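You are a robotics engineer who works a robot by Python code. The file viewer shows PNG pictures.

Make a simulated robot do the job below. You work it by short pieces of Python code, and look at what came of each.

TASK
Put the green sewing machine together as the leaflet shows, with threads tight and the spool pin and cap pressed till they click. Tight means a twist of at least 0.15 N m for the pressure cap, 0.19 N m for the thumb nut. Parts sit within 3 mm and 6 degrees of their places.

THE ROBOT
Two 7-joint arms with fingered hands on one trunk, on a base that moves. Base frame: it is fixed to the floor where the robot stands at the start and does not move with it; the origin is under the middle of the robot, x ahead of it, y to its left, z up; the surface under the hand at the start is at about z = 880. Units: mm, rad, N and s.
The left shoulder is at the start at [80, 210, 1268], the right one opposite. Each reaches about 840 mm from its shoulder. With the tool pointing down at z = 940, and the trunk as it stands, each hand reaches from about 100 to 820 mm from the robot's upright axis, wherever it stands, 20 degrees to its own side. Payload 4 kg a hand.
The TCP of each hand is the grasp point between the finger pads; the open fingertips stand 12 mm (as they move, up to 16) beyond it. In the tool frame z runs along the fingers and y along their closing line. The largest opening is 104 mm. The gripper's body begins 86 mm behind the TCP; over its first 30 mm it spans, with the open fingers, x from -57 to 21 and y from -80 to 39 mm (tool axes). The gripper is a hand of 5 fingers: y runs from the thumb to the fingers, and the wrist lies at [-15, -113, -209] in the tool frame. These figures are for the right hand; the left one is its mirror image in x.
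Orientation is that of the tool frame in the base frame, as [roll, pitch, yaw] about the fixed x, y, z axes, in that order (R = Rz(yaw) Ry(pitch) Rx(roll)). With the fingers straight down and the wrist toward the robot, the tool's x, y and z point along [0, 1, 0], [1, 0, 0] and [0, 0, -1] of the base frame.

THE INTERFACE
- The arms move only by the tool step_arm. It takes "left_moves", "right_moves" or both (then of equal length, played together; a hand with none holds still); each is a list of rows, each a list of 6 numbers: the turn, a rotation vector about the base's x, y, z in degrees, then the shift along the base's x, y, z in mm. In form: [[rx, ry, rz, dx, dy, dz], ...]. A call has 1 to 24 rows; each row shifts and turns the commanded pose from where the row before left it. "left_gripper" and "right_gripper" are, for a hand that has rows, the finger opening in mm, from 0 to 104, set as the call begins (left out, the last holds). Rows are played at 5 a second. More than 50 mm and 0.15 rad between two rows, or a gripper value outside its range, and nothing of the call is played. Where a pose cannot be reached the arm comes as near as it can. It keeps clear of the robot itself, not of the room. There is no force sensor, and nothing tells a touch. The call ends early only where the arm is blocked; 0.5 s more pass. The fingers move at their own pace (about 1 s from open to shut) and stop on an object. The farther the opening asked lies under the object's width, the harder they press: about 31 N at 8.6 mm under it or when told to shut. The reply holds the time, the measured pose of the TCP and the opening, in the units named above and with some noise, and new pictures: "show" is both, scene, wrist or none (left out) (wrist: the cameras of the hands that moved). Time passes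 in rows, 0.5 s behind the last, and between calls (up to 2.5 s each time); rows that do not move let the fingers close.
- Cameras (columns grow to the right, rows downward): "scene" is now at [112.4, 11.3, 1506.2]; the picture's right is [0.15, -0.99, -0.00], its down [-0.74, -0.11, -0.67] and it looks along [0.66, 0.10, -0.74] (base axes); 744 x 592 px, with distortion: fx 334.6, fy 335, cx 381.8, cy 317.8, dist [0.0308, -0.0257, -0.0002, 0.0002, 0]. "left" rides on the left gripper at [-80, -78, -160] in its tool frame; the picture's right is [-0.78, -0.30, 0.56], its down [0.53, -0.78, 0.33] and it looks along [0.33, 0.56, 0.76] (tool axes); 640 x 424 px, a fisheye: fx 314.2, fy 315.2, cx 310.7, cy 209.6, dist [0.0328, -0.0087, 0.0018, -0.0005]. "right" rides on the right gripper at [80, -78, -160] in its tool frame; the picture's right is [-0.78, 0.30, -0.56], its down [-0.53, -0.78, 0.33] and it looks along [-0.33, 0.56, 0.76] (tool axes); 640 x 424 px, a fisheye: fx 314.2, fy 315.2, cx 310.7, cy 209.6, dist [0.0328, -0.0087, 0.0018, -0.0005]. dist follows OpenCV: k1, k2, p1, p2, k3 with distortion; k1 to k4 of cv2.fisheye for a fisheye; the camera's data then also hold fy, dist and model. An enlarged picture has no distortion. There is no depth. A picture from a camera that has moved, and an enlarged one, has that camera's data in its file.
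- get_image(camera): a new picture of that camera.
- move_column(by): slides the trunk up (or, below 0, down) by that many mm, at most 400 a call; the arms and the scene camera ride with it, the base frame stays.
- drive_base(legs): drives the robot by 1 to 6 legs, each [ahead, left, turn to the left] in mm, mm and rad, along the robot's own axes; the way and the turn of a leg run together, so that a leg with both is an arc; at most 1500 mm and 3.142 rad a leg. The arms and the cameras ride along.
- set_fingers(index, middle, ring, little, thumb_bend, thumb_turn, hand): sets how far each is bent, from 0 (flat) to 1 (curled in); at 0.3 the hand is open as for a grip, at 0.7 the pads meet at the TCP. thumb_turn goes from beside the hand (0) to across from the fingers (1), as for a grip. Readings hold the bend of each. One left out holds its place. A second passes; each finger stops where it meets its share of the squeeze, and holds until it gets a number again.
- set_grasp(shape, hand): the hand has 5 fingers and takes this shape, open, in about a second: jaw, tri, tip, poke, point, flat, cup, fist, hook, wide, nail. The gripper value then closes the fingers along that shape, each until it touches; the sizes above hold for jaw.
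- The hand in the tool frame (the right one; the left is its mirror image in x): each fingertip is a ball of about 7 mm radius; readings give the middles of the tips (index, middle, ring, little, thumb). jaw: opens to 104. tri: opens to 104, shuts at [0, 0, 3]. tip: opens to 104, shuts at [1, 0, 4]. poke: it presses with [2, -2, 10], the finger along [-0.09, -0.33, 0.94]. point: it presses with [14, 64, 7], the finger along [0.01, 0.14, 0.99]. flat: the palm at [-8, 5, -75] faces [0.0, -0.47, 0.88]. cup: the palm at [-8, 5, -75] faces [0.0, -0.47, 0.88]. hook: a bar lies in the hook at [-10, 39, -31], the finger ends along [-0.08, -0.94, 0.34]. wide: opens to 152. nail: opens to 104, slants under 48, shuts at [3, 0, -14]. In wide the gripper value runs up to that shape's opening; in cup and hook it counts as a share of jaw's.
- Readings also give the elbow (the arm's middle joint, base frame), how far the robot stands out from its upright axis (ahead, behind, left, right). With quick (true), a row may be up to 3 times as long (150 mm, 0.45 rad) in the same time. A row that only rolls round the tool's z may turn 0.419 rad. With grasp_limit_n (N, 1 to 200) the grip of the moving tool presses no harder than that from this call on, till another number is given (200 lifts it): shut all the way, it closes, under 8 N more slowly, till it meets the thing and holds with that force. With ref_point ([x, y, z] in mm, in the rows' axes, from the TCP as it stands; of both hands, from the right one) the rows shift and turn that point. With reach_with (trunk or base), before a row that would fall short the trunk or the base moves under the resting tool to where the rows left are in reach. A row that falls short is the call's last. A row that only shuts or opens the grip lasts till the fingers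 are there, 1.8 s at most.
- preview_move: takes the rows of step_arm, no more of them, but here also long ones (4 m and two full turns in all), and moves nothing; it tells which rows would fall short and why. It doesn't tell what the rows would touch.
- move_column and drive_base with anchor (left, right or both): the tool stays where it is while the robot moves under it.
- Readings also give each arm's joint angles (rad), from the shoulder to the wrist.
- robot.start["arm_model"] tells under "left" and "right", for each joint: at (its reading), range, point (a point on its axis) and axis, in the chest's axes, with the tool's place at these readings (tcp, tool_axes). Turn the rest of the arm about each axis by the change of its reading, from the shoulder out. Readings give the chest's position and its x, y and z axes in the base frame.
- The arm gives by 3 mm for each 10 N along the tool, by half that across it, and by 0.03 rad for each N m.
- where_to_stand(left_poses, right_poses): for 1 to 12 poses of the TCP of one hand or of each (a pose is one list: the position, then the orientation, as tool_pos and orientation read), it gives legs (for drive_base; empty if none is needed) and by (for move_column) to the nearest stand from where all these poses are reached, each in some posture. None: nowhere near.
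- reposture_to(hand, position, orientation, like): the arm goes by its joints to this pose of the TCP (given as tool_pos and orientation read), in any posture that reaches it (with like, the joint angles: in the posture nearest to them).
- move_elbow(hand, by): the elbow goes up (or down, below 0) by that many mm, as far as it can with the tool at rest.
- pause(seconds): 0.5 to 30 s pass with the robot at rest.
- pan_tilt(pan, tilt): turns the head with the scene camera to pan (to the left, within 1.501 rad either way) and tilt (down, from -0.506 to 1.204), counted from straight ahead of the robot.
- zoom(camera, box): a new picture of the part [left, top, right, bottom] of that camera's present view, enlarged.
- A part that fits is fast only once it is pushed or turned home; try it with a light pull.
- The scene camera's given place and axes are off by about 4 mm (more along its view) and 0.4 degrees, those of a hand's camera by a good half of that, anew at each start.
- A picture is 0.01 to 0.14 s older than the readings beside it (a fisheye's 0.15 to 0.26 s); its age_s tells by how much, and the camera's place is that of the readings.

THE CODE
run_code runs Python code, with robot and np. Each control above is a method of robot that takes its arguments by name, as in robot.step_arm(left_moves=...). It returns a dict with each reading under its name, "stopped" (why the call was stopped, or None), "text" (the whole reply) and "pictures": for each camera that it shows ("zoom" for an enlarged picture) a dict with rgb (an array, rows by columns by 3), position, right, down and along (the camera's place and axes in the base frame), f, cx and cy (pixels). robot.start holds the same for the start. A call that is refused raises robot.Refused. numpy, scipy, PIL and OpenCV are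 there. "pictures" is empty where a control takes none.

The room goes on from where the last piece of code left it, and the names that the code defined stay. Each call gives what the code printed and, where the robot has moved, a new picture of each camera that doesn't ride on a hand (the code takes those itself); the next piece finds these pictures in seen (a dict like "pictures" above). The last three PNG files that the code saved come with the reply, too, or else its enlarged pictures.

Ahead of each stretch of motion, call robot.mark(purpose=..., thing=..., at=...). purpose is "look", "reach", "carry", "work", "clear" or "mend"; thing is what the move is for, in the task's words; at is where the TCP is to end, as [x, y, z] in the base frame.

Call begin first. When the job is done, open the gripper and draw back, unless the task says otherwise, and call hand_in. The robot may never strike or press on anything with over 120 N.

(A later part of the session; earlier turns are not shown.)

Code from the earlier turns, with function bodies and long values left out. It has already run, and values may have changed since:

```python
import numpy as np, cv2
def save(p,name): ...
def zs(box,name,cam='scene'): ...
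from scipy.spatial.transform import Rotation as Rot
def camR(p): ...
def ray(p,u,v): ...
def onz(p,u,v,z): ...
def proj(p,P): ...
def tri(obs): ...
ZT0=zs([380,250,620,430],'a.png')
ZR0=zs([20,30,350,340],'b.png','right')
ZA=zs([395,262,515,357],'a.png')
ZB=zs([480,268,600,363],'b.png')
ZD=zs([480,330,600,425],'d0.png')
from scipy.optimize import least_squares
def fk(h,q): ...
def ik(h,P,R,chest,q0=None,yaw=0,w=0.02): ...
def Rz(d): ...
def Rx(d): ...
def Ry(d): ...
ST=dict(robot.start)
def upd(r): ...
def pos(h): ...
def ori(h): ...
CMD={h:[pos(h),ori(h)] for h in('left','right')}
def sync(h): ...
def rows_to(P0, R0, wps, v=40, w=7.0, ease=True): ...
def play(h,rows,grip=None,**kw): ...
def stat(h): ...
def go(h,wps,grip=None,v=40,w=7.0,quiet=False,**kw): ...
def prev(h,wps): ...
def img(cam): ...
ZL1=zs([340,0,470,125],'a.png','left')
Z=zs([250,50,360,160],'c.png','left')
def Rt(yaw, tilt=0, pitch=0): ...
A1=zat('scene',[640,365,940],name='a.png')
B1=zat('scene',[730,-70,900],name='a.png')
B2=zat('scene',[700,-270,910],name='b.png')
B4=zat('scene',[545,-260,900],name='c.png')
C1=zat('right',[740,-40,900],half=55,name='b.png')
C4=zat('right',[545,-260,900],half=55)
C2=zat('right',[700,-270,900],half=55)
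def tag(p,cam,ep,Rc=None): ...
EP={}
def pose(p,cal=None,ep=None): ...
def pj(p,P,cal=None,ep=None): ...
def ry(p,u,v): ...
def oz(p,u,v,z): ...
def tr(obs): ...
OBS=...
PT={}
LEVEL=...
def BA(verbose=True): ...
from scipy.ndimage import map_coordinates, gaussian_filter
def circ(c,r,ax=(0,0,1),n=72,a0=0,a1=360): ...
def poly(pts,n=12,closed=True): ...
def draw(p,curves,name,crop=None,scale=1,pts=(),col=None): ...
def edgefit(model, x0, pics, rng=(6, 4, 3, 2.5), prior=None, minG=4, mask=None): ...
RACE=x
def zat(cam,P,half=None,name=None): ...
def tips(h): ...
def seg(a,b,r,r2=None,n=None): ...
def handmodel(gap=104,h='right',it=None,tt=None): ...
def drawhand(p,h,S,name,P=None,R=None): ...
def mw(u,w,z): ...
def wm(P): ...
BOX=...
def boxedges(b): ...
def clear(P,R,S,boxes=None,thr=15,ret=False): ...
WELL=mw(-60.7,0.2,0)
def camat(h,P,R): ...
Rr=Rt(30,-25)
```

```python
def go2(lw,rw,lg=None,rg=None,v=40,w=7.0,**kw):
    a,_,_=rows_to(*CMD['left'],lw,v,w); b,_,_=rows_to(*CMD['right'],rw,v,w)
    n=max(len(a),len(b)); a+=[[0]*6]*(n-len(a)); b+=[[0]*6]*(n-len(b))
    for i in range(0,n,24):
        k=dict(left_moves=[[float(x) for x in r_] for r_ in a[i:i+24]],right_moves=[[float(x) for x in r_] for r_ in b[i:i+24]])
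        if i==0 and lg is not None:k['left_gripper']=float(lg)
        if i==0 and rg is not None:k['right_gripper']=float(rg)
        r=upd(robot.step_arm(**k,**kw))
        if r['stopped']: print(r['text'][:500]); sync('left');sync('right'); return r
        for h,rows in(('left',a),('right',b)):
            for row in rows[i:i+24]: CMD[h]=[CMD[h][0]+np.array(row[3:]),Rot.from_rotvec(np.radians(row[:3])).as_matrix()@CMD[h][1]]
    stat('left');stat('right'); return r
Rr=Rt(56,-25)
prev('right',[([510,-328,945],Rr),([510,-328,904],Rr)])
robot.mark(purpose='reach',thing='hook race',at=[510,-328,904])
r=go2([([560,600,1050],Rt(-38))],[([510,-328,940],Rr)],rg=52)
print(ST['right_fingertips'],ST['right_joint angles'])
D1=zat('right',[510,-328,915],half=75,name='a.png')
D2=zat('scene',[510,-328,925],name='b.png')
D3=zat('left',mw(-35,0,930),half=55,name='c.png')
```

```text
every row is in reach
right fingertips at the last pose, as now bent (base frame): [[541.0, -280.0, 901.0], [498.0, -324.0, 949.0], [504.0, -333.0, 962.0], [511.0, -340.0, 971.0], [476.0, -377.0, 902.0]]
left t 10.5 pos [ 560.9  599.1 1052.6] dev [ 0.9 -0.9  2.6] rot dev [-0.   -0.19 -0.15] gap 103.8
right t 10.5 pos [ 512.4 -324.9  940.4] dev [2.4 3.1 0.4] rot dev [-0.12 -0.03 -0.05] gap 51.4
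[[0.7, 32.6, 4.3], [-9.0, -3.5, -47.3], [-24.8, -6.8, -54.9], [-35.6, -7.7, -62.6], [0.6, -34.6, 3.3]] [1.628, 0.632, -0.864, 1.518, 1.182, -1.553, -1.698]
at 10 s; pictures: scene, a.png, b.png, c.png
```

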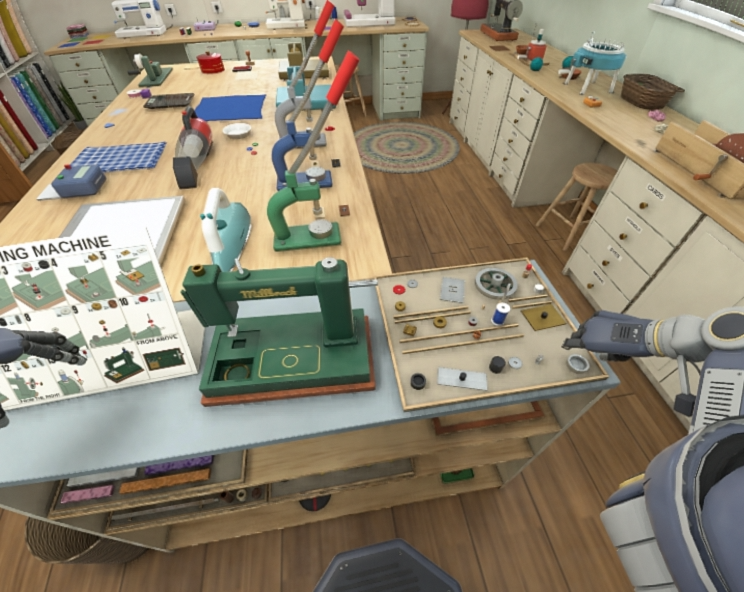

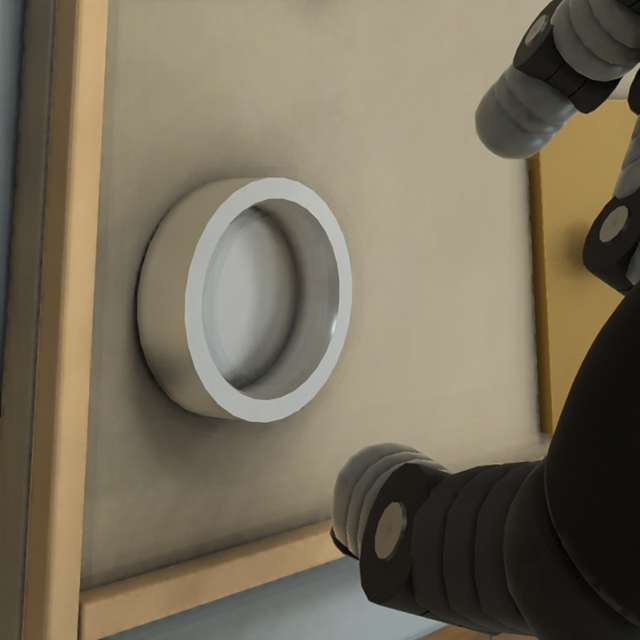

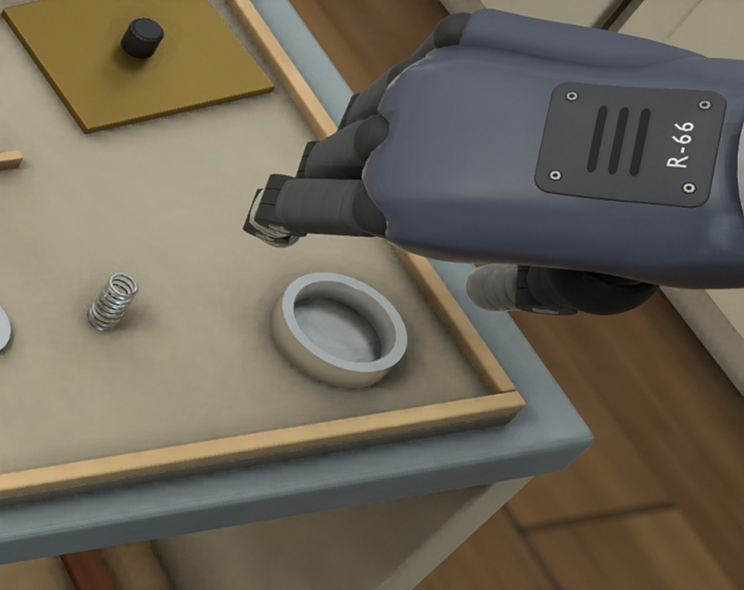

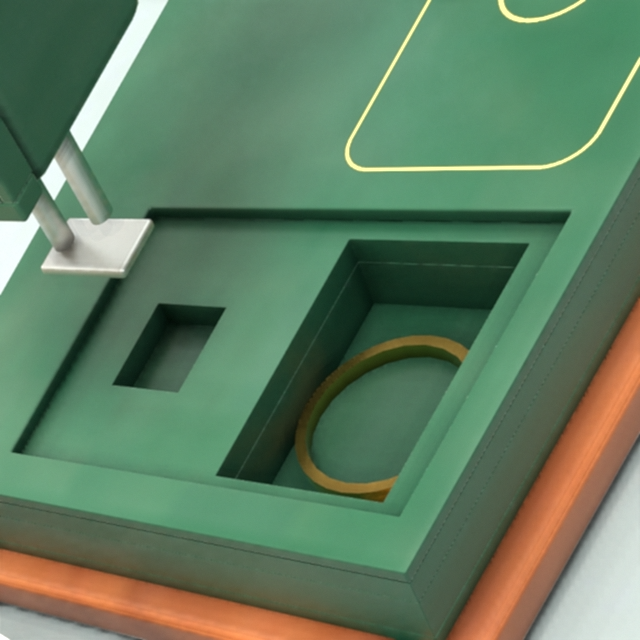

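```python
def center_obs(p,c,rs,ax=(0,0,1),rng=(14,8,4,2),**kw):
    # fit circles in one picture, moving only across the line of sight and in scale; returns pixel of the centre
    t,R=pose(p); c=np.array(c,float)
    x=edgefit(lambda x,k:[circ(c+R@np.array([x[0],x[1],0]),r*x[2],ax,**kw) for r in rs],[0,0,1],[p],rng=rng)
    return (p,*pj(p,c+R@np.array([x[0],x[1],0]))[0])
print(pj(D1,RACE[:3]))
c0=oz(D1,271,297,903)
OBS['race']=[center_obs(p,RACE[:3],RACE[3:],rng=(5,3,2)) for p in (ZD,B4,C4,D2)]+[center_obs(D1,c0,RACE[3:])]
OBS['slFL']=[(ZB,412,507),(B2,507,473),(D2,87,130),(ZR0,501,394)]
for n,uv in dict(recFL=(400,516),recFR=(571,211),recBR=(149,208),recBL=(12,452),pkFL=(178,391),pkFR=(225,308),pkBR=(159,304),pkBL=(113,385),wBL=(216,475),wBR=(348,240),wFR=(528,243),footFL=(124,272),footFR=(153,219),footBL=(41,268)).items(): OBS[n].append((D3,*uv))
OBS['bedBL']=OBS['bedBL'][:]; OBS.pop('bedBL'); LEVEL[0].remove('bedBL')
LEVEL.append(['slFL','slBL']); LEVEL.append(['footFL','footFR','footBL'])
BA()
```

```text
[[282.31 290.35]]
fit [ 0.02 -0.    1.  ] med res 0.24 n 144
fit [-0.16  0.01  1.  ] med res 0.24 n 144
fit [0.07 0.07 1.  ] med res 0.24 n 144
fit [-0.08 -0.42  1.  ] med res 0.22 n 144
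fit [0.64 0.05 0.99] med res 0.24 n 144
scene [-0.68 -0.41  1.08 -3.98  1.5   1.52]
left [-0.09 -0.97 -2.12  1.71  0.77  0.74]
right [-1.12  0.73  2.27  0.16 -1.93 -0.12]
('left', 10.5) [-0.04 -0.02  0.11 -0.03  0.08 -0.09]
('left', 3.3) [-0.66  0.59 -0.04  0.13  0.08  0.16]
('right', 0) [-0.87 -1.12  0.01 -0.03 -0.02 -0.46]
('right', 10.5) [ 0.02 -0.01  0.01 -0.   -0.02 -0.  ]
('right', 6.7) [ 0.09  0.03 -0.1  -0.09  0.03  0.13]
('scene', 0) [ 0.36 -0.13 -0.06 -0.15  0.02  0.52]
('scene', 10.5) [-0.05  0.03 -0.02  0.08  0.13 -0.02]
('scene', 3.3) [ 0.4   0.06  0.12  0.06 -0.27  0.32]
('scene', 6.7) [ 0.03  0.01 -0.04  0.09  0.16 -0.25]
felt [804.31 -15.36 893.19] [0.5, 0.7, 0.1, 0.1, 0.8]
disc1 [817.97 -54.42 893.28] [0.3, 1.1, 0.7, 0.3]
nut [745.83  -4.08 899.51] [0.2, 1.0, 0.3, 0.2]
collar [677.54 -82.91 900.  ] [0.3, 2.1, 0.7, 0.3]
nph [ 777.43 -149.98  892.13] [0.8, 2.8, 0.6]
npc [ 749.73 -107.54  892.12] [0.7, 1.7, 0.8, 0.6]
bobbin [ 663.84 -158.44  901.69] [0.2, 1.5, 0.3]
spool [ 656.02 -217.88  940.17] [0.4, 0.5, 0.2, 0.3]
wheel [ 771.84 -263.64  917.74] [0.5, 0.7, 0.2, 0.5]
pin [ 699.73 -245.12  964.38] [0.4, 0.0, 0.3]
disc2 [ 541.04 -205.88  893.27] [0.6, 0.1, 0.8, 0.1]
fp1 [526.22 -29.32 892.18] [1.1, 0.7, 0.5]
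fp2 [ 492.91 -122.    892.21] [1.9, 0.7, 0.9, 0.9]
fp3 [563.46 -42.66 892.19] [1.0, 0.2, 0.8]
fp4 [ 529.17 -135.67  892.2 ] [0.2, 0.6, 0.8, 0.8]
slBL [ 674.79 -285.57  892.39] [0.2, 0.3, 0.4]
sock [ 662.05  149.22 1131.12] [0.6, 0.3, 0.1]
shole [ 654.89   79.71 1081.92] [0.4, 0.1, 0.3]
bedBR [719.97  89.12 937.05] [0.7, 1.0, 1.2]
boss [ 684.2   359.1  1137.53] [0.3, 0.2]
stud [ 675.9   294.09 1150.2 ] [0.3, 0.3]
bedFL [583.84 422.54 937.04] [1.1, 0.6, 0.9]
recFL [591.27 408.79 937.03] [0.5, 0.8, 0.3, 0.8]
recFR [583.16 326.77 937.04] [0.5, 0.5, 0.6, 0.6]
recBR [704.29 314.61 937.05] [0.4, 0.5, 0.9, 0.8]
recBL [712.28 396.63 937.08] [1.2, 0.9, 1.0, 0.5]
pkFL [669.51 372.86 932.74] [0.1, 0.9, 0.5, 0.6]
pkFR [666.97 346.26 932.68] [1.0, 1.1, 1.7, 0.4]
pkBR [689.32 344.09 932.72] [0.4, 0.2, 0.4, 0.5]
pkBL [691.75 370.83 932.73] [0.6, 0.6, 0.2, 0.1]
wBL [646.32 397.76 932.69] [1.1, 1.4, 0.7, 0.4]
wBR [639.27 326.68 932.7 ] [0.1, 0.9, 0.7, 1.0]
wFL [598.84 402.36 932.72] [0.7, 0.2, 0.6]
wFR [591.66 331.91 932.78] [2.7, 0.4, 2.0]
footFL [671.48 367.01 971.66] [0.9, 1.3, 1.4, 1.4]
footFR [670.07 351.63 971.65] [2.4, 1.7, 1.4, 0.9]
footBL [698.41 364.59 971.73] [2.0, 0.9, 0.8]
bedFLlow [584.14 422.66 902.94] [1.2, 0.6, 1.8]
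race [ 510.28 -329.09  901.78] [0.3, 0.3, 0.2, 0.1, 0.0]
slFL [ 612.16 -288.99  892.39] [1.6, 1.2, 0.2, 0.7]
at 10 s; pictures: none, as the robot has not moved
```

```python
def ball(p,c,r): 
    t,_=pose(p); return circ(c,r,np.array(c)-t,n=40)
T=tips('right'); print(T[[0,4]])
draw(D1,[ball(D1,T[0],7),ball(D1,T[4],8.5),circ(PT['race'],20.4),circ(PT['race']-[0,0,11.5],20.4)],'a.png',pts=T[[0,4]],scale=1.3)
draw(D2,[ball(D2,T[0],7),ball(D2,T[4],8.5)],'b.png',pts=T[[0,4]],crop=(200,140,600,400),scale=2)
```

```text
[[ 531.64 -298.56  936.16]
 [ 493.73 -354.05  937.21]]
at 10 s; pictures: a.png, b.png
```

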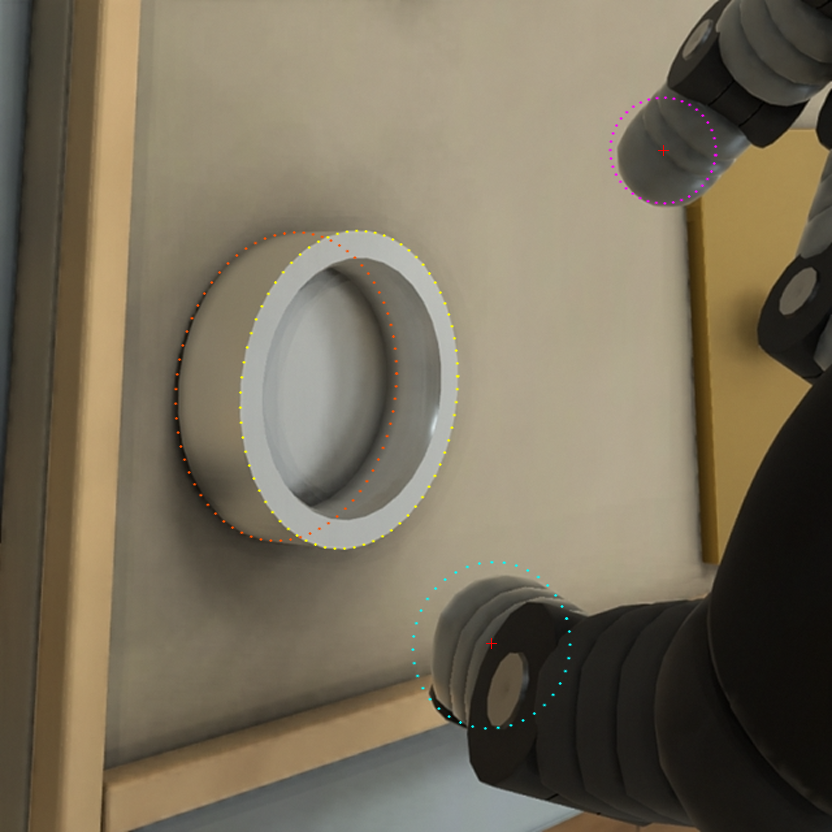

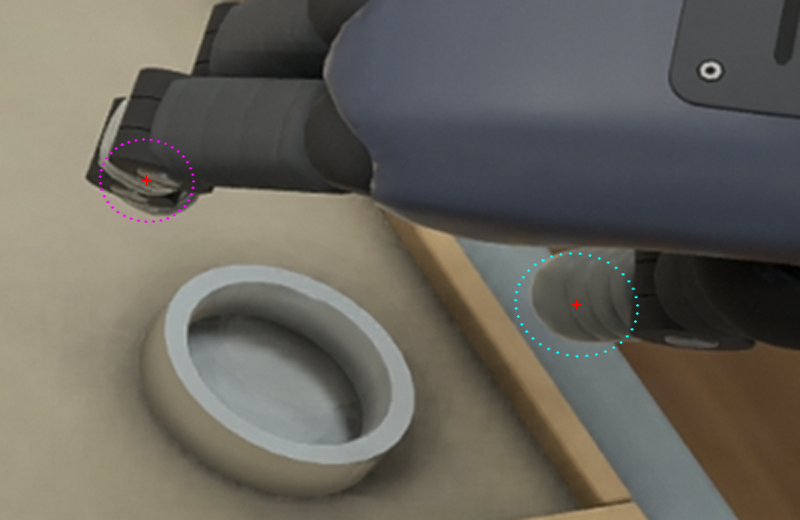

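```python
def mid(h): T=tips(h); return (T[0]+T[4])/2
def shift(h,d,**kw): return go(h,[(CMD[h][0]+np.array(d,float),None)],**kw)
def close(h,f,g=0,n=1):
    r=play(h,[[0]*6]*n,grip=g,grasp_limit_n=f); stat(h); print('tips',ST[h+'_fingertips'][0],ST[h+'_fingertips'][4],'mid',mid(h)); return r
d=np.array([510.3,-329.1,899.6])-mid('right')
go('right',[(CMD['right'][0]+d*[1,1,0.7],None,20),(CMD['right'][0]+d,None,8)])
print(mid('right'))
close('right',10)
E1=zat('right',pos('right'),half=75,name='a.png')
E2=zat('scene',pos('right'),name='b.png')
```

```text
right t 11.7 pos [ 506.5 -329.9  902.1] dev [-1.12  0.89 -0.82] rot dev [-0.03 -0.1  -0.05] gap 51.4
[ 506.79 -331.3   898.38]
right t 13.2 pos [ 506.6 -330.   902.5] dev [-1.02  0.79 -0.42] rot dev [-0.12 -0.03 -0.05] gap 38.0
tips [0.0, 25.3, 3.2] [0.1, -25.1, 2.4] mid [ 507.6  -330.56  899.94]
at 13 s; pictures: scene, a.png, b.png
```

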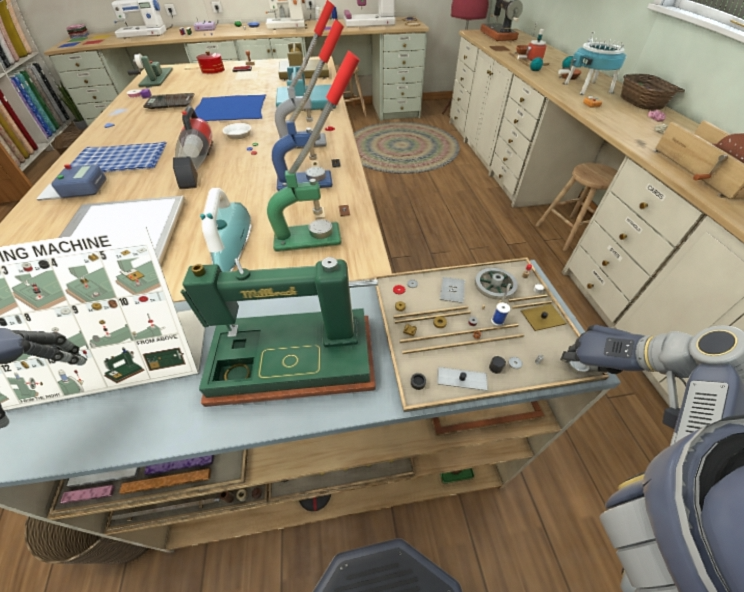

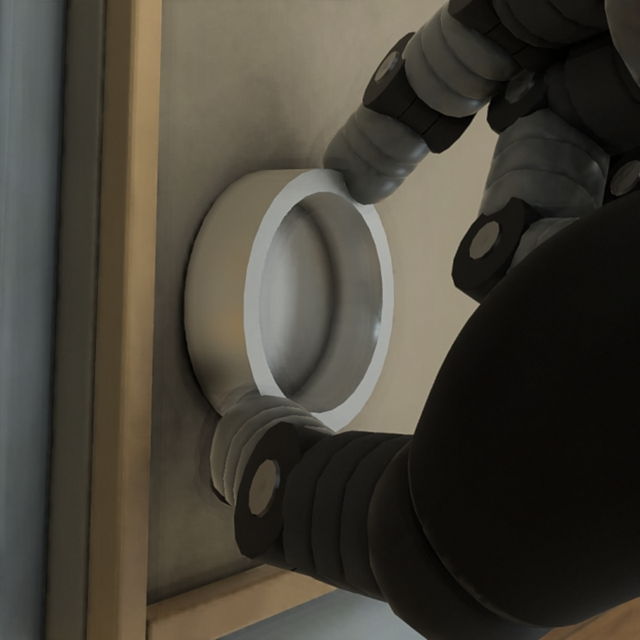

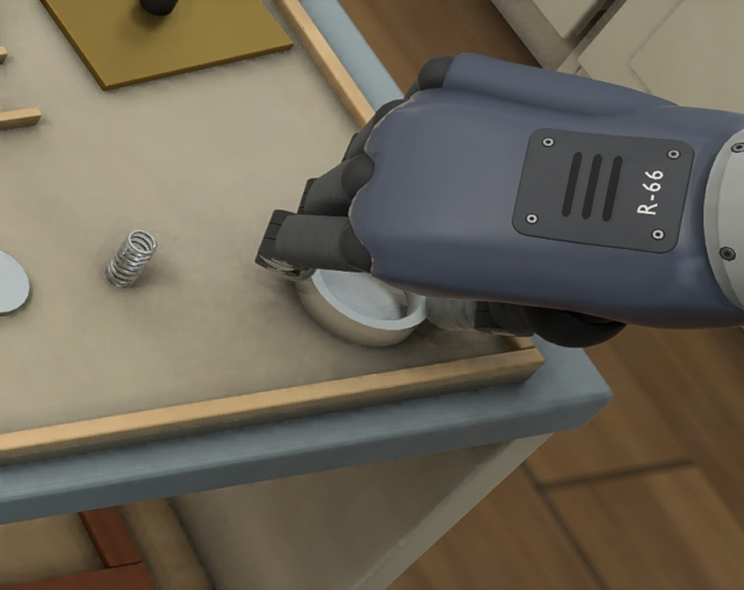

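```python
def axis_from(a,b,base=np.eye(3)): return base@Rot.from_rotvec([a/57.3,b/57.3,0]).as_matrix()[:,2]
x=edgefit(lambda x,k:[circ(x[:3],r,axis_from(x[3],x[4])) for r in RACE[3:]],[*PT['race'],0,0],[E1,E2],rng=(14,8,4,2))
T=tips('right'); print(T[[0,4]], 'in tool',(x[:3]-pos('right'))@ori('right'))
draw(E1,[ball(E1,T[0],7),ball(E1,T[4],7),circ(x[:3],20.4,axis_from(*x[3:])),circ(x[:3]-11.5*axis_from(*x[3:]),20.4,axis_from(*x[3:]))],'a.png',pts=T[[0,4]],crop=(150,80,480,560),scale=2)
```

```text
fit [ 510.11 -330.57  900.71   -0.04   -0.16] med res 0.26 n 164
[[ 521.89 -309.8   899.57]
 [ 493.31 -351.32  900.32]] in tool [-2.17  1.49  2.99]
at 13 s; pictures: a.png
```

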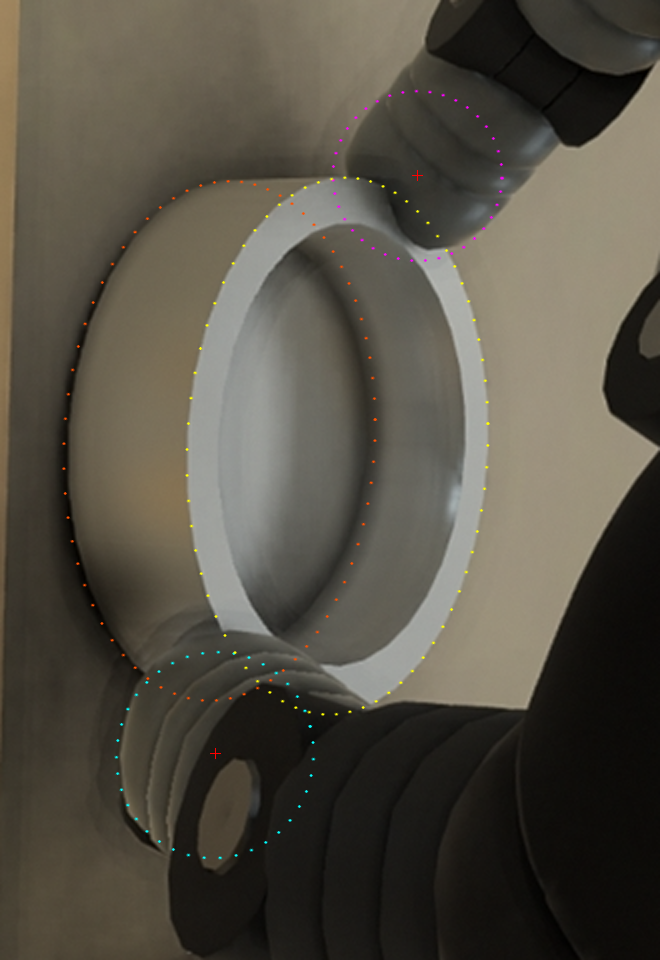

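```python
MO=np.mean([PT[n] for n in('pkFL','pkFR','pkBR','pkBL')],0)*[1,1,0]
BOX={k:(*b[:4],b[4]-1.7,b[5]-1.7) for k,b in BOX.items()}
from scipy.spatial.transform import Slerp
def flow_rows(P0,R0,wps,v=45,w=7.5,v0=10,v1=6,acc=14,blend=25):
    # smooth path through waypoints (P,R); corners rounded; speed ramps at both ends
    Ps=[np.array(P0,float)];Rs=[R0]
    for wp in wps:
        Ps.append(np.array(wp[0],float) if wp[0] is not None else Ps[-1]); Rs.append(wp[1] if len(wp)>1 and wp[1] is not None else Rs[-1])
    L=[max(np.linalg.norm(Ps[i+1]-Ps[i]),np.degrees(Rot.from_matrix(Rs[i+1]@Rs[i].T).magnitude())*v/w,1e-3) for i in range(len(Ps)-1)]
    s=np.r_[0,np.cumsum(L)]; sl=Slerp(s,Rot.from_matrix(np.array(Rs))); Ps=np.array(Ps)
    def lin(t): return np.array([np.interp(t,s,Ps[:,k]) for k in range(3)])
    def at(t):
        for i in range(1,len(s)-1):
            b=min(blend,L[i-1]/2,L[i]/2)
            if abs(t-s[i])<b:
                a=(t-s[i]+b)/(2*b); return (1-a)**2*lin(s[i]-b)+2*a*(1-a)*Ps[i]+a*a*lin(s[i]+b)
        return lin(t)
    n=1
    while True:
        st=np.array([min(v,v0+acc*i,v1+acc*(n-1-i)) for i in range(n)],float)
        if st.sum()>=s[-1]: break
        n+=1
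    ts=np.clip(np.r_[0,np.cumsum(st*s[-1]/st.sum())],0,s[-1]); ts[-1]=s[-1]
    PP=[at(t) for t in ts]; RR=sl(ts).as_matrix()
    rows=[list(np.degrees(Rot.from_matrix(RR[i+1]@RR[i].T).as_rotvec()))+list(PP[i+1]-PP[i]) for i in range(n)]
    return rows,PP,RR
def pathclear(h,PP,RR,S,thr=6):
    worst={}
    for i in range(len(PP)-1):
        for a in (0,0.33,0.66,1):
            for k,v in clear(PP[i]*(1-a)+PP[i+1]*a,RR[i] if a<0.5 else RR[i+1],S,thr=thr).items():
                if k not in worst or v[0]<worst[k][0]: worst[k]=(v[0],v[1],i)
    return worst
def flow(h,wps,grip=None,dry=False,S=None,lim=None,**kw):
    rows,PP,RR=flow_rows(*CMD[h],wps,**kw)
    c=pathclear(h,PP,RR,S if S is not None else handmodel(grip if grip is not None else ST[h+'_finger_gap'],h))
    print('rows',len(rows),'near',c)
    if dry:
        print(robot.preview_move(**{h+'_moves':[[float(x) for x in r_] for r_ in rows_to(*CMD[h],list(zip(PP,RR))[::-1][::max(1,int(np.ceil(len(PP)/23)))][::-1],v=1e4,w=1e3)[0]]})['text'].split('\n')[0]); return
    r=play(h,rows,grip,**({'grasp_limit_n':lim} if lim else {})); stat(h); return r
WELL=mw(-60.7,0.2,0); Rw=Rt(60,-25)
wp=[(CMD['right'][0]+[0,0,70],None),([520,150,1000],Rw),(WELL+[-20,-10,985],Rw),(WELL+[-2,0,958],Rw)]
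flow('right',wp,dry=True)
robot.mark(purpose='carry',thing='hook race',at=list(WELL+[0,0,935]))
flow('right',wp)
E1=zat('right',pos('right')-[0,0,15],half=80,name='a.png')
E3=zat('left',WELL+[0,0,940],half=55,name='b.png')
E2=zat('scene',WELL+[0,0,940],name='c.png')
```

```text
rows 21 near {'table': (5.6, [1, 26, 4], 0), 'head': (1.2, [-45, 22, -39], 20)}
every row is in reach
rows 21 near {'table': (5.6, [1, 26, 4], 0), 'head': (1.2, [-45, 22, -39], 20)}
right t 18.4 pos [616.3 364.5 956.5] dev [-0.7  -0.13 -1.5 ] rot dev [ 0.1  -0.3   0.05] gap 27.3
at 18 s; pictures: scene, a.png, b.png, c.png
```

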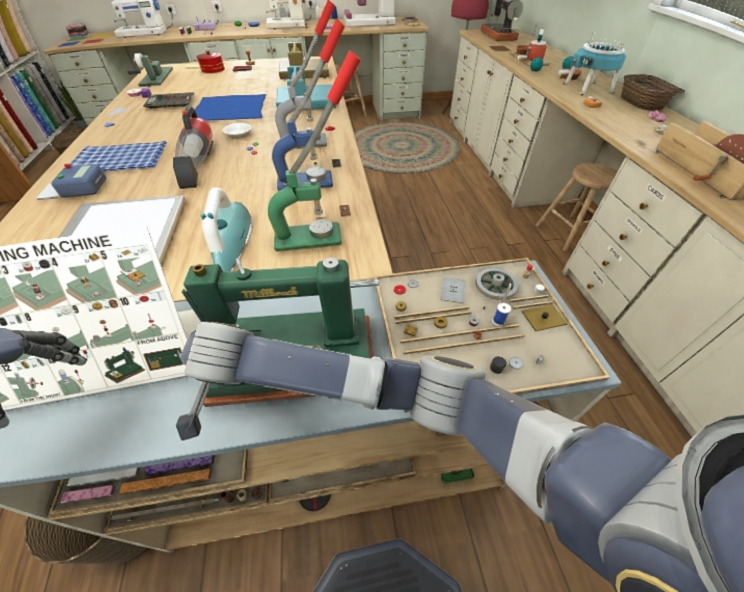

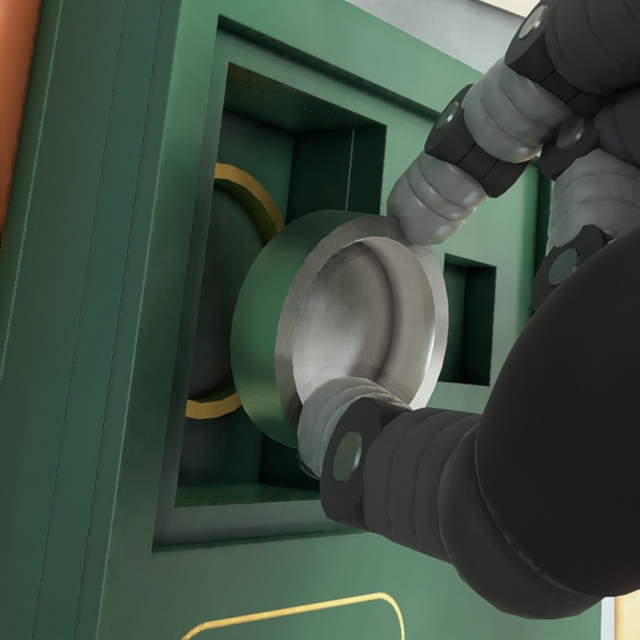

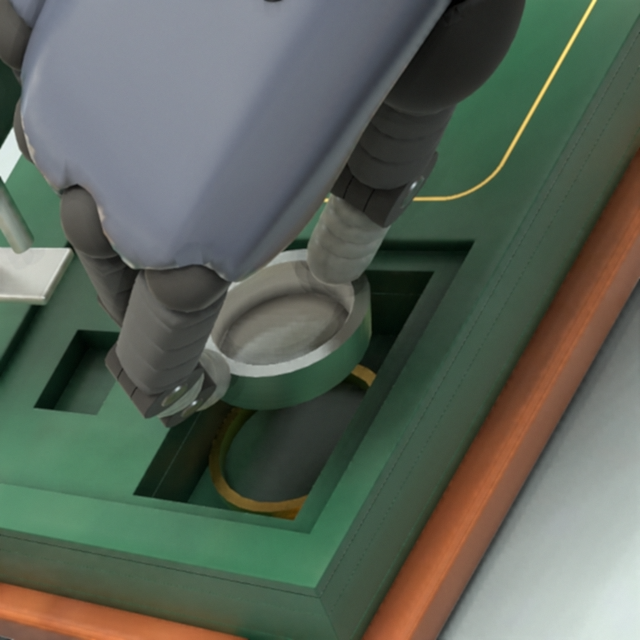

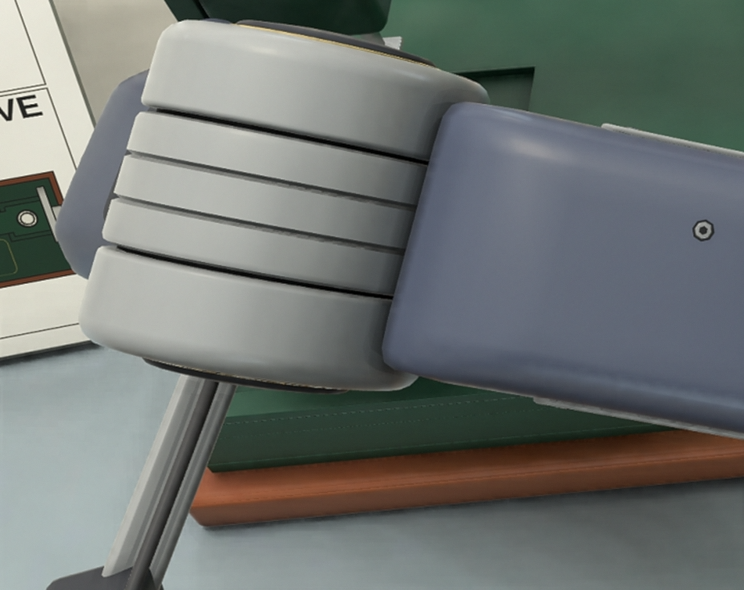

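```python
print(ST['right_fingertips'])
F1=zat('right',pos('right')-[0,0,15],half=80,name='a.png')
F3=zat('left',WELL+[0,0,940],half=55,name='b.png')
print(tr([(E1,367,322),(E3,281,315)]))
X=tr([(E1,367,322),(E3,281,315)])[0]
x=edgefit(lambda x,k:[circ(x[:3],r,axis_from(x[3],x[4])) for r in RACE[3:]],[*X,0,0],[E1,E3],rng=(12,8,4,2))
T=tips('right'); print(T[[0,4]], 'in tool',(x[:3]-pos('right'))@ori('right'))
draw(E1,[ball(E1,T[0],7),ball(E1,T[4],7),circ(x[:3],20.4,axis_from(*x[3:])),circ(x[:3]-11.5*axis_from(*x[3:]),20.4,axis_from(*x[3:]))],'c.png',pts=T[[0,4]],crop=(150,80,520,560),scale=2)
```

```text
[[-0.1, 20.8, 4.0], [-9.1, -2.8, -57.2], [-24.8, -4.5, -63.7], [-36.0, -5.6, -69.0], [-0.5, -20.6, 3.0]]
(array([616.13, 359.97, 951.14]), [1.11, 1.11])
fit [617.99 358.88 950.23  -0.74  -4.45] med res 0.71 n 127
[[628.24 381.64 953.01]
 [607.52 345.8  953.91]] in tool [-1.2  -4.05  7.48]
at 18 s; pictures: a.png, b.png, c.png
```

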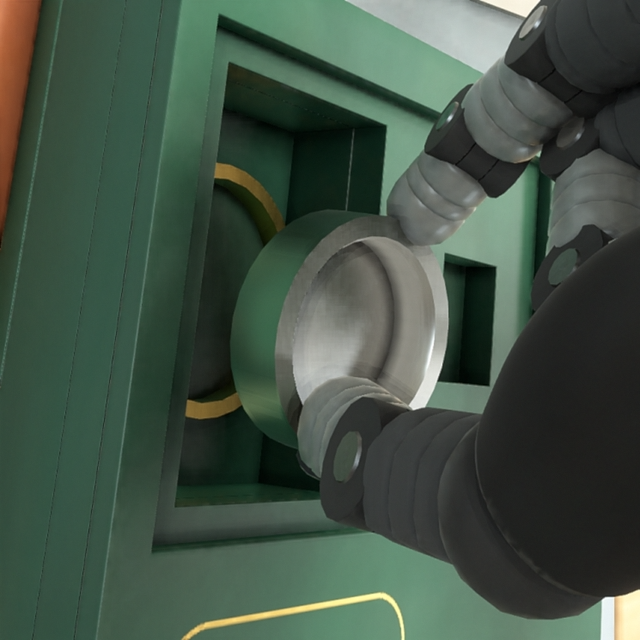

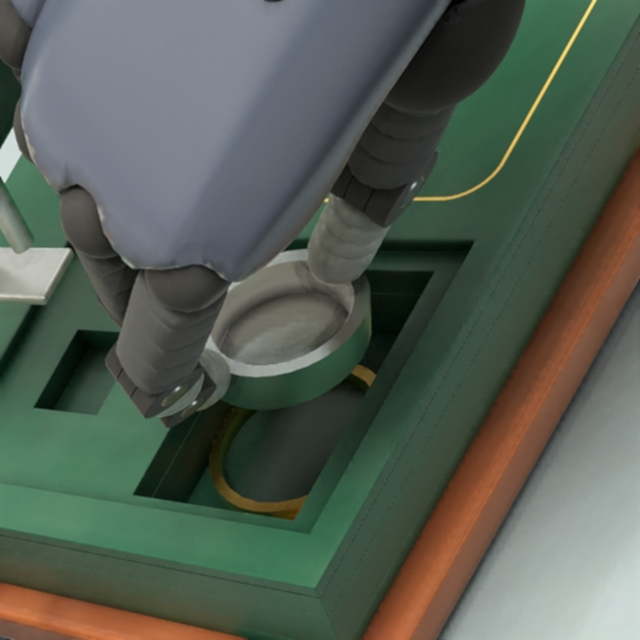

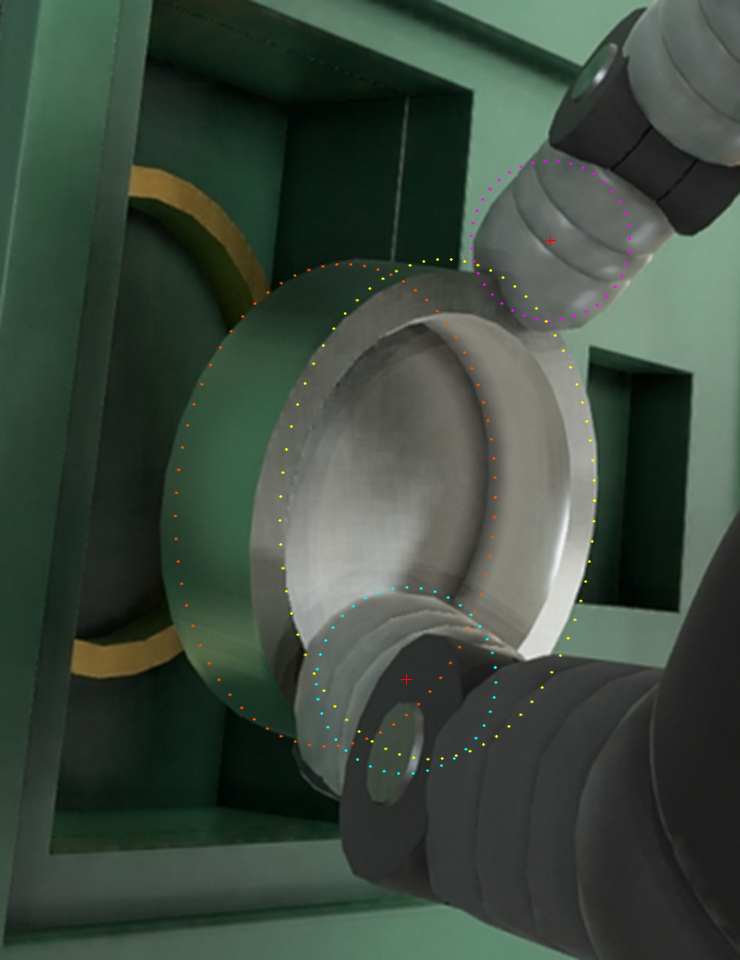

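```python
def ptfit(model,x0,sets,prior=None):
    # sets: (pic, curve index, pixel list); distance of clicked pixels to projected curves
    def f(x):
        cs=model(x); res=[]
        for p,j,uv in sets:
            c=pj(p,cs[j]); a=c[:-1]; d=c[1:]-a
            for q in np.array(uv,float):
                t=np.clip(((q-a)*d).sum(1)/((d*d).sum(1)+1e-12),0,1); e=q-(a+t[:,None]*d); i=(e*e).sum(1).argmin()
                res.append(np.sign(d[i,0]*e[i,1]-d[i,1]*e[i,0])*np.linalg.norm(e[i]))
        if prior is not None: res+=list((x-np.array(x0))/np.array(prior))
        return np.array(res)
    s=least_squares(f,np.array(x0,float),loss='soft_l1',f_scale=1.5); print('ptfit',s.x,'res',np.round(s.fun,1)); return s.x
def cup(x,ro,ri,h): 
    a=axis_from(x[3],x[4]); return [circ(x[:3],ro,a),circ(x[:3],ri,a),circ(x[:3]-h*a,ro,a)]
x=ptfit(lambda x:cup(x,20.4,16.77,11.5),[617,359,950,0,0],[(E1,0,[(275,360),(290,285),(320,238),(360,216),(448,320),(442,370),(282,405)]),(E1,1,[(293,360),(310,290),(360,237),(434,325),(425,380)]),(E1,2,[(230,345),(245,280),(240,400),(280,232)]),
 (E3,0,[(250,377),(300,370),(345,338),(363,300),(290,250)]),(E3,2,[(265,410),(320,395),(360,358)]),(E3,1,[(260,363),(310,350),(345,318),(290,263)])])
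xr=edgefit(lambda x,k:cup(x,20.4,16.77,11.5)[:2],x,[E1,E3],rng=(3,2))
ring=edgefit(lambda x,k:[circ(x[:3],r,a0=[50,-90,-90,-90][k],a1=[120,100,90,90][k]) for r in x[3:]],[619,364.6,913.3,23.66,21],[E1,D3,A1,ZL1],rng=(4,3,2))
print(wm(ring[:3]))
draw(E1,cup(xr,20.4,16.77,11.5)+[circ(ring[:3],r) for r in ring[3:]],'a.png',crop=(150,80,520,560),scale=2,pts=[PT[n] for n in ('wFL','wBL','recFL','wFR','recFR','pkFL','pkBL','pkBR')])
draw(E3,cup(xr,20.4,16.77,11.5)+[circ(ring[:3],r) for r in ring[3:]],'b.png',crop=(100,200,480,560),scale=2,pts=[PT[n] for n in ('wFL','wBL','recFL','wFR','recFR','pkFL','pkBL','pkBR')])
```

```text
ptfit [616.52 357.59 950.39   5.96  -7.94] res [  2.1   3.6   5.2   3.1  -1.4  -0.6   0.9   1.9   0.7   4.2  -2.1  -0.3  -0.7  -0.7  -1.9  -0.6  -0.2  -1.3  -6.9 -12.1   2.7  -2.2  -4.5  -7.8
  -3.   -5.3  -7.4   0.2]
fit [615.85 357.95 950.45   6.59  -8.04] med res 0.39 n 148
fit [618.84 364.73 913.52  23.8   20.85] med res 0.25 n 504
[-60.87   0.28 913.52]
at 18 s; pictures: a.png, b.png
```

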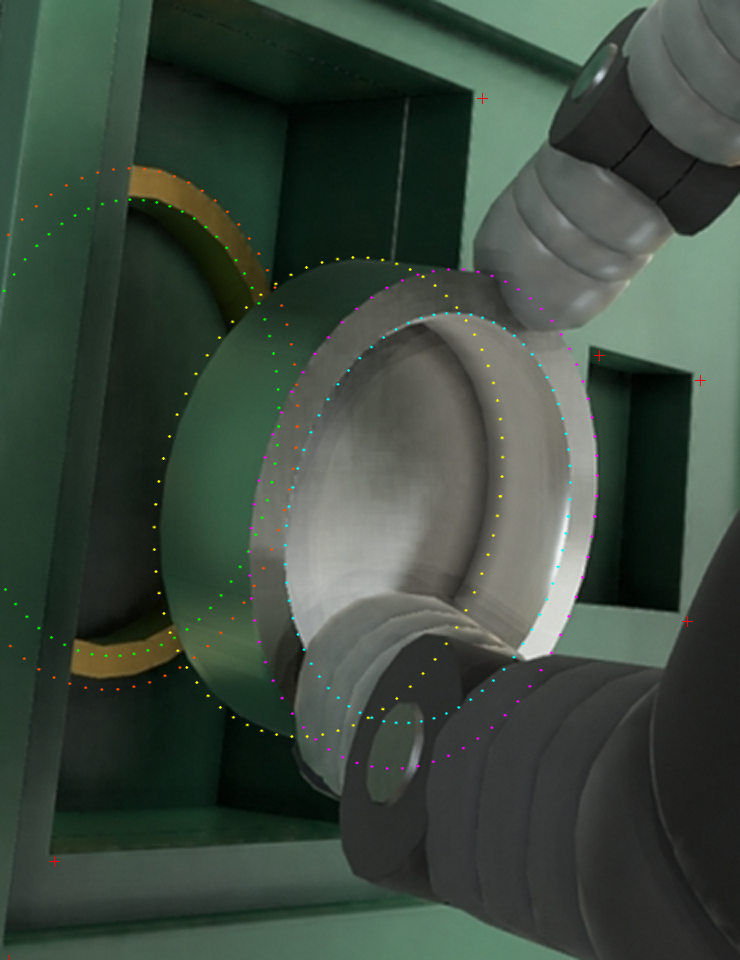

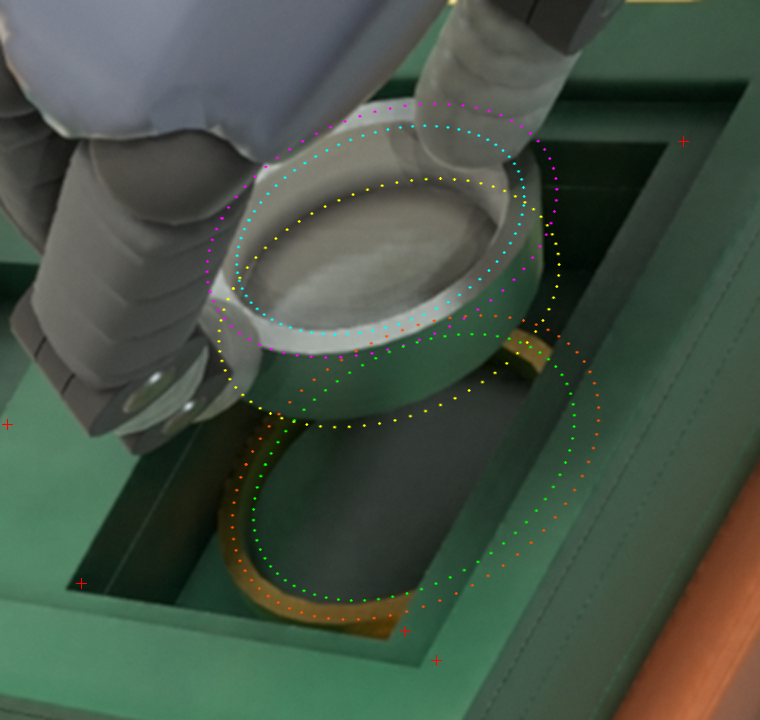

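```python
def lines(names,n=30,closed=True):
    P=[PT[k] for k in names]; out=[]
    for a,b in zip(P,P[1:]+(P[:1] if closed else [])): out.append(np.linspace(a+(b-a)*0.04,b+(a-b)*0.04,n))
    return out
RING=ring.copy()
def bedmodel(): return lines(['recFL','recFR','recBR','recBL'],40)+lines(['wFL','wFR','wBR','wBL'])+lines(['pkFL','pkFR','pkBR','pkBL'],14)
def reg_pts(p,corr,sig=(1.5,1.5,1.0,2,2,2)):
    def f(e): 
        ep=dict(EP); ep[p['ep']]=e
        return np.r_[np.concatenate([pj(p,PT[n] if isinstance(n,str) else n,None,ep)[0]-uv for n,uv in corr]),e/np.array(sig)]
    s=least_squares(f,np.zeros(6),loss='soft_l1'); EP[p['ep']]=s.x; print('reg',p['ep'],s.x,'res',np.round(s.fun[:-6],1))
def reg_edges(p,curves,rng=(10,6,3,2),sig=(1.5,1.5,1.0,2,2,2),minG=5):
    im=gaussian_filter(p['rgb'].astype(float),(0.8,0.8,0)); e=EP.get(p['ep'],np.zeros(6)).copy(); H,W=im.shape[:2]
    for R_ in rng:
        EP[p['ep']]=e; A=[];Qs=[];N=[]
        for c in curves:
            uv=pj(p,c); t=np.gradient(uv,axis=0); t/=np.linalg.norm(t,axis=1)[:,None]+1e-9; nn=np.c_[-t[:,1],t[:,0]]
            s=np.arange(-R_-0.5,R_+0.51,0.25); Q=uv[:,None,:]+s[None,:,None]*nn[:,None,:]
            I=np.stack([map_coordinates(im[...,ch],[Q[...,1],Q[...,0]],order=1,mode='nearest') for ch in range(3)],-1)
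            G=np.linalg.norm(I[:,4:]-I[:,:-4],axis=2); ss=s[2:-2]; i=(G*np.exp(-0.5*(ss/(1.2*R_))**2)).argmax(1); g=G[np.arange(len(i)),i]
            green=(I[:,:,1]>I[:,:,0]*1.25).mean(1)>0.45
            ok=(g>minG)&(i>0)&(i<len(ss)-1)&(uv[:,0]>2)&(uv[:,0]<W-3)&(uv[:,1]>2)&(uv[:,1]<H-3)&green
            A.append(c[ok]);Qs.append((uv+ss[i][:,None]*nn)[ok]);N.append(nn[ok])
        A=np.vstack(A);Qs=np.vstack(Qs);N=np.vstack(N)
        def f(e):
            return np.r_[((pj(p,A,None,{p['ep']:e})-Qs)*N).sum(1),e/np.array(sig)*2]
        s=least_squares(f,e,loss='cauchy',f_scale=max(0.7,R_/4)); e=s.x
    EP[p['ep']]=e; print('reg',p['ep'],e,'med',round(float(np.median(np.abs(s.fun[:-6]))),2),'n',len(A))
reg_pts(E1,[('wFL',(229,63)),('wBL',(386,125)),('recFL',(219,15)),('wFR',(175,506)),('recFR',(152,552)),('pkBL',(496,266)),('pkBR',(490,385)),('pkFL',(445,253))])
reg_pts(E3,[('wFL',(294,519)),('wBL',(134,494)),('recFL',(309,532)),('wFR',(434,271)),('recFR',(475,240)),('pkBL',(34,407)),('pkBR',(78,330)),('pkFL',(97,414))])
reg_edges(E1,bedmodel(),rng=(3,2)); reg_edges(E3,bedmodel(),rng=(3,2))
x=ptfit(lambda x:cup(x,20.4,16.77,11.5),[617,359,950,0,0],[(E1,0,[(275,360),(290,285),(320,238),(360,216),(448,320),(442,370),(282,405)]),(E1,1,[(293,360),(310,290),(360,237),(434,325),(425,380)]),(E1,2,[(230,345),(245,280),(240,400),(280,232)]),
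 (E3,0,[(250,377),(300,370),(345,338),(363,300),(290,250)]),(E3,2,[(265,410),(320,395),(360,358)]),(E3,1,[(260,363),(310,350),(345,318),(290,263)])])
xr=edgefit(lambda x,k:cup(x,20.4,16.77,11.5)[:2],x,[E1,E3],rng=(3,2))
draw(E3,cup(xr,20.4,16.77,11.5)+[circ(ring[:3],r) for r in ring[3:]]+[np.vstack(bedmodel())],'b.png',crop=(100,200,480,560),scale=2)
bc=xr[:3]-11.5*axis_from(*xr[3:]); print(bc,RING)
```

```text
reg ('right', 18.4) [-0.93 -0.41  1.16  0.05 -1.08 -2.1 ] res [-0.4  0.1  1.1  0.6 -0.3 -0.8 -0.  -2.3  0.1  0.6  0.1 -0.2 -0.5  0.4  0.5  0.6]
reg ('left', 18.4) [-1.06 -1.39 -0.61  0.14  0.7   0.15] res [ 0.7 -1.  -0.6 -0.4  0.7  0.3 -0.4  2.  -0.3 -0.3  0.4  0.7  0.2 -0.4 -0.4 -0.1]
reg ('right', 18.4) [-0.48 -0.67  0.33  0.31 -3.3  -1.12] med 0.28 n 195
reg ('left', 18.4) [-0.91 -2.99 -2.04  0.41  0.1   2.1 ] med 0.22 n 195
ptfit [616.96 357.12 950.75   6.39  -8.82] res [ 1.   1.9  3.5  1.4 -1.8 -0.1  0.6  0.8 -0.9  2.4 -2.4  0.6 -0.9 -1.6 -0.8 -2.  -0.9  1.4 -1.  -3.2  1.1 -2.4 -0.8 -0.1 -3.2 -1.4  0.2 -1.3]
fit [615.96 357.16 951.15   6.58  -8.4 ] med res 0.3 n 213
[617.63 358.47 939.85] [618.84 364.73 913.52  23.8   20.85]
at 18 s; pictures: b.png
```

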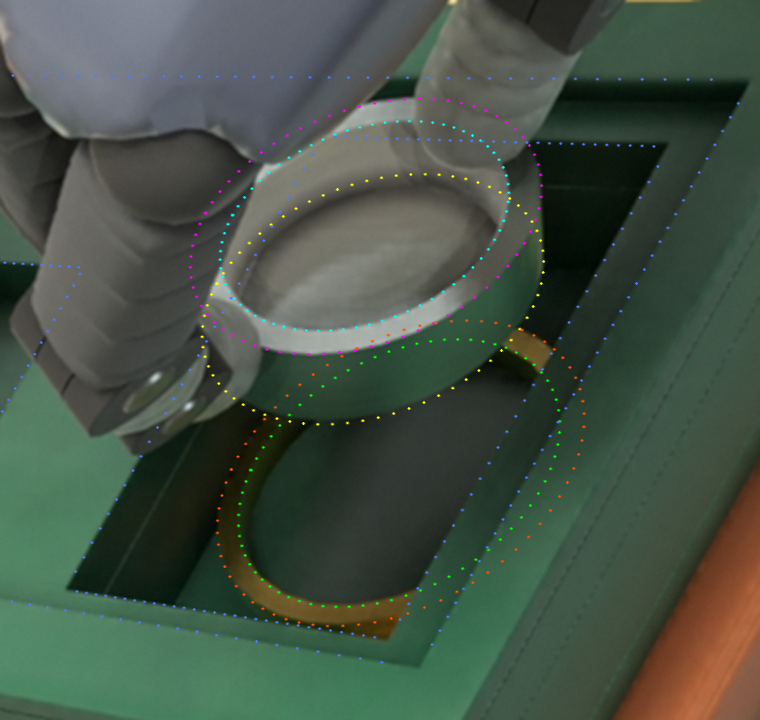

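```python
r=play('right',[[0,0,0,1.2,5.5,-6],[0,0,0,0.1,0.9,-11],[0,0,0,0,0,-6.5]]); stat('right'); print(ST['right_fingertips'])
E1=zat('right',pos('right')-[0,0,10],half=80,name='a.png')
E3=zat('left',WELL+[0,0,925],half=50,name='b.png')
```

```text
right t 19.3 pos [615.9 370.3 932.9] dev [-2.4  -0.73 -1.6 ] rot dev [ 0.1  -0.3   0.05] gap 26.8
[[-0.1, 20.8, 4.0], [-9.1, -2.8, -57.2], [-24.8, -4.5, -63.7], [-36.0, -5.6, -69.0], [-0.5, -20.6, 3.0]]
at 19 s; pictures: scene, a.png, b.png
```

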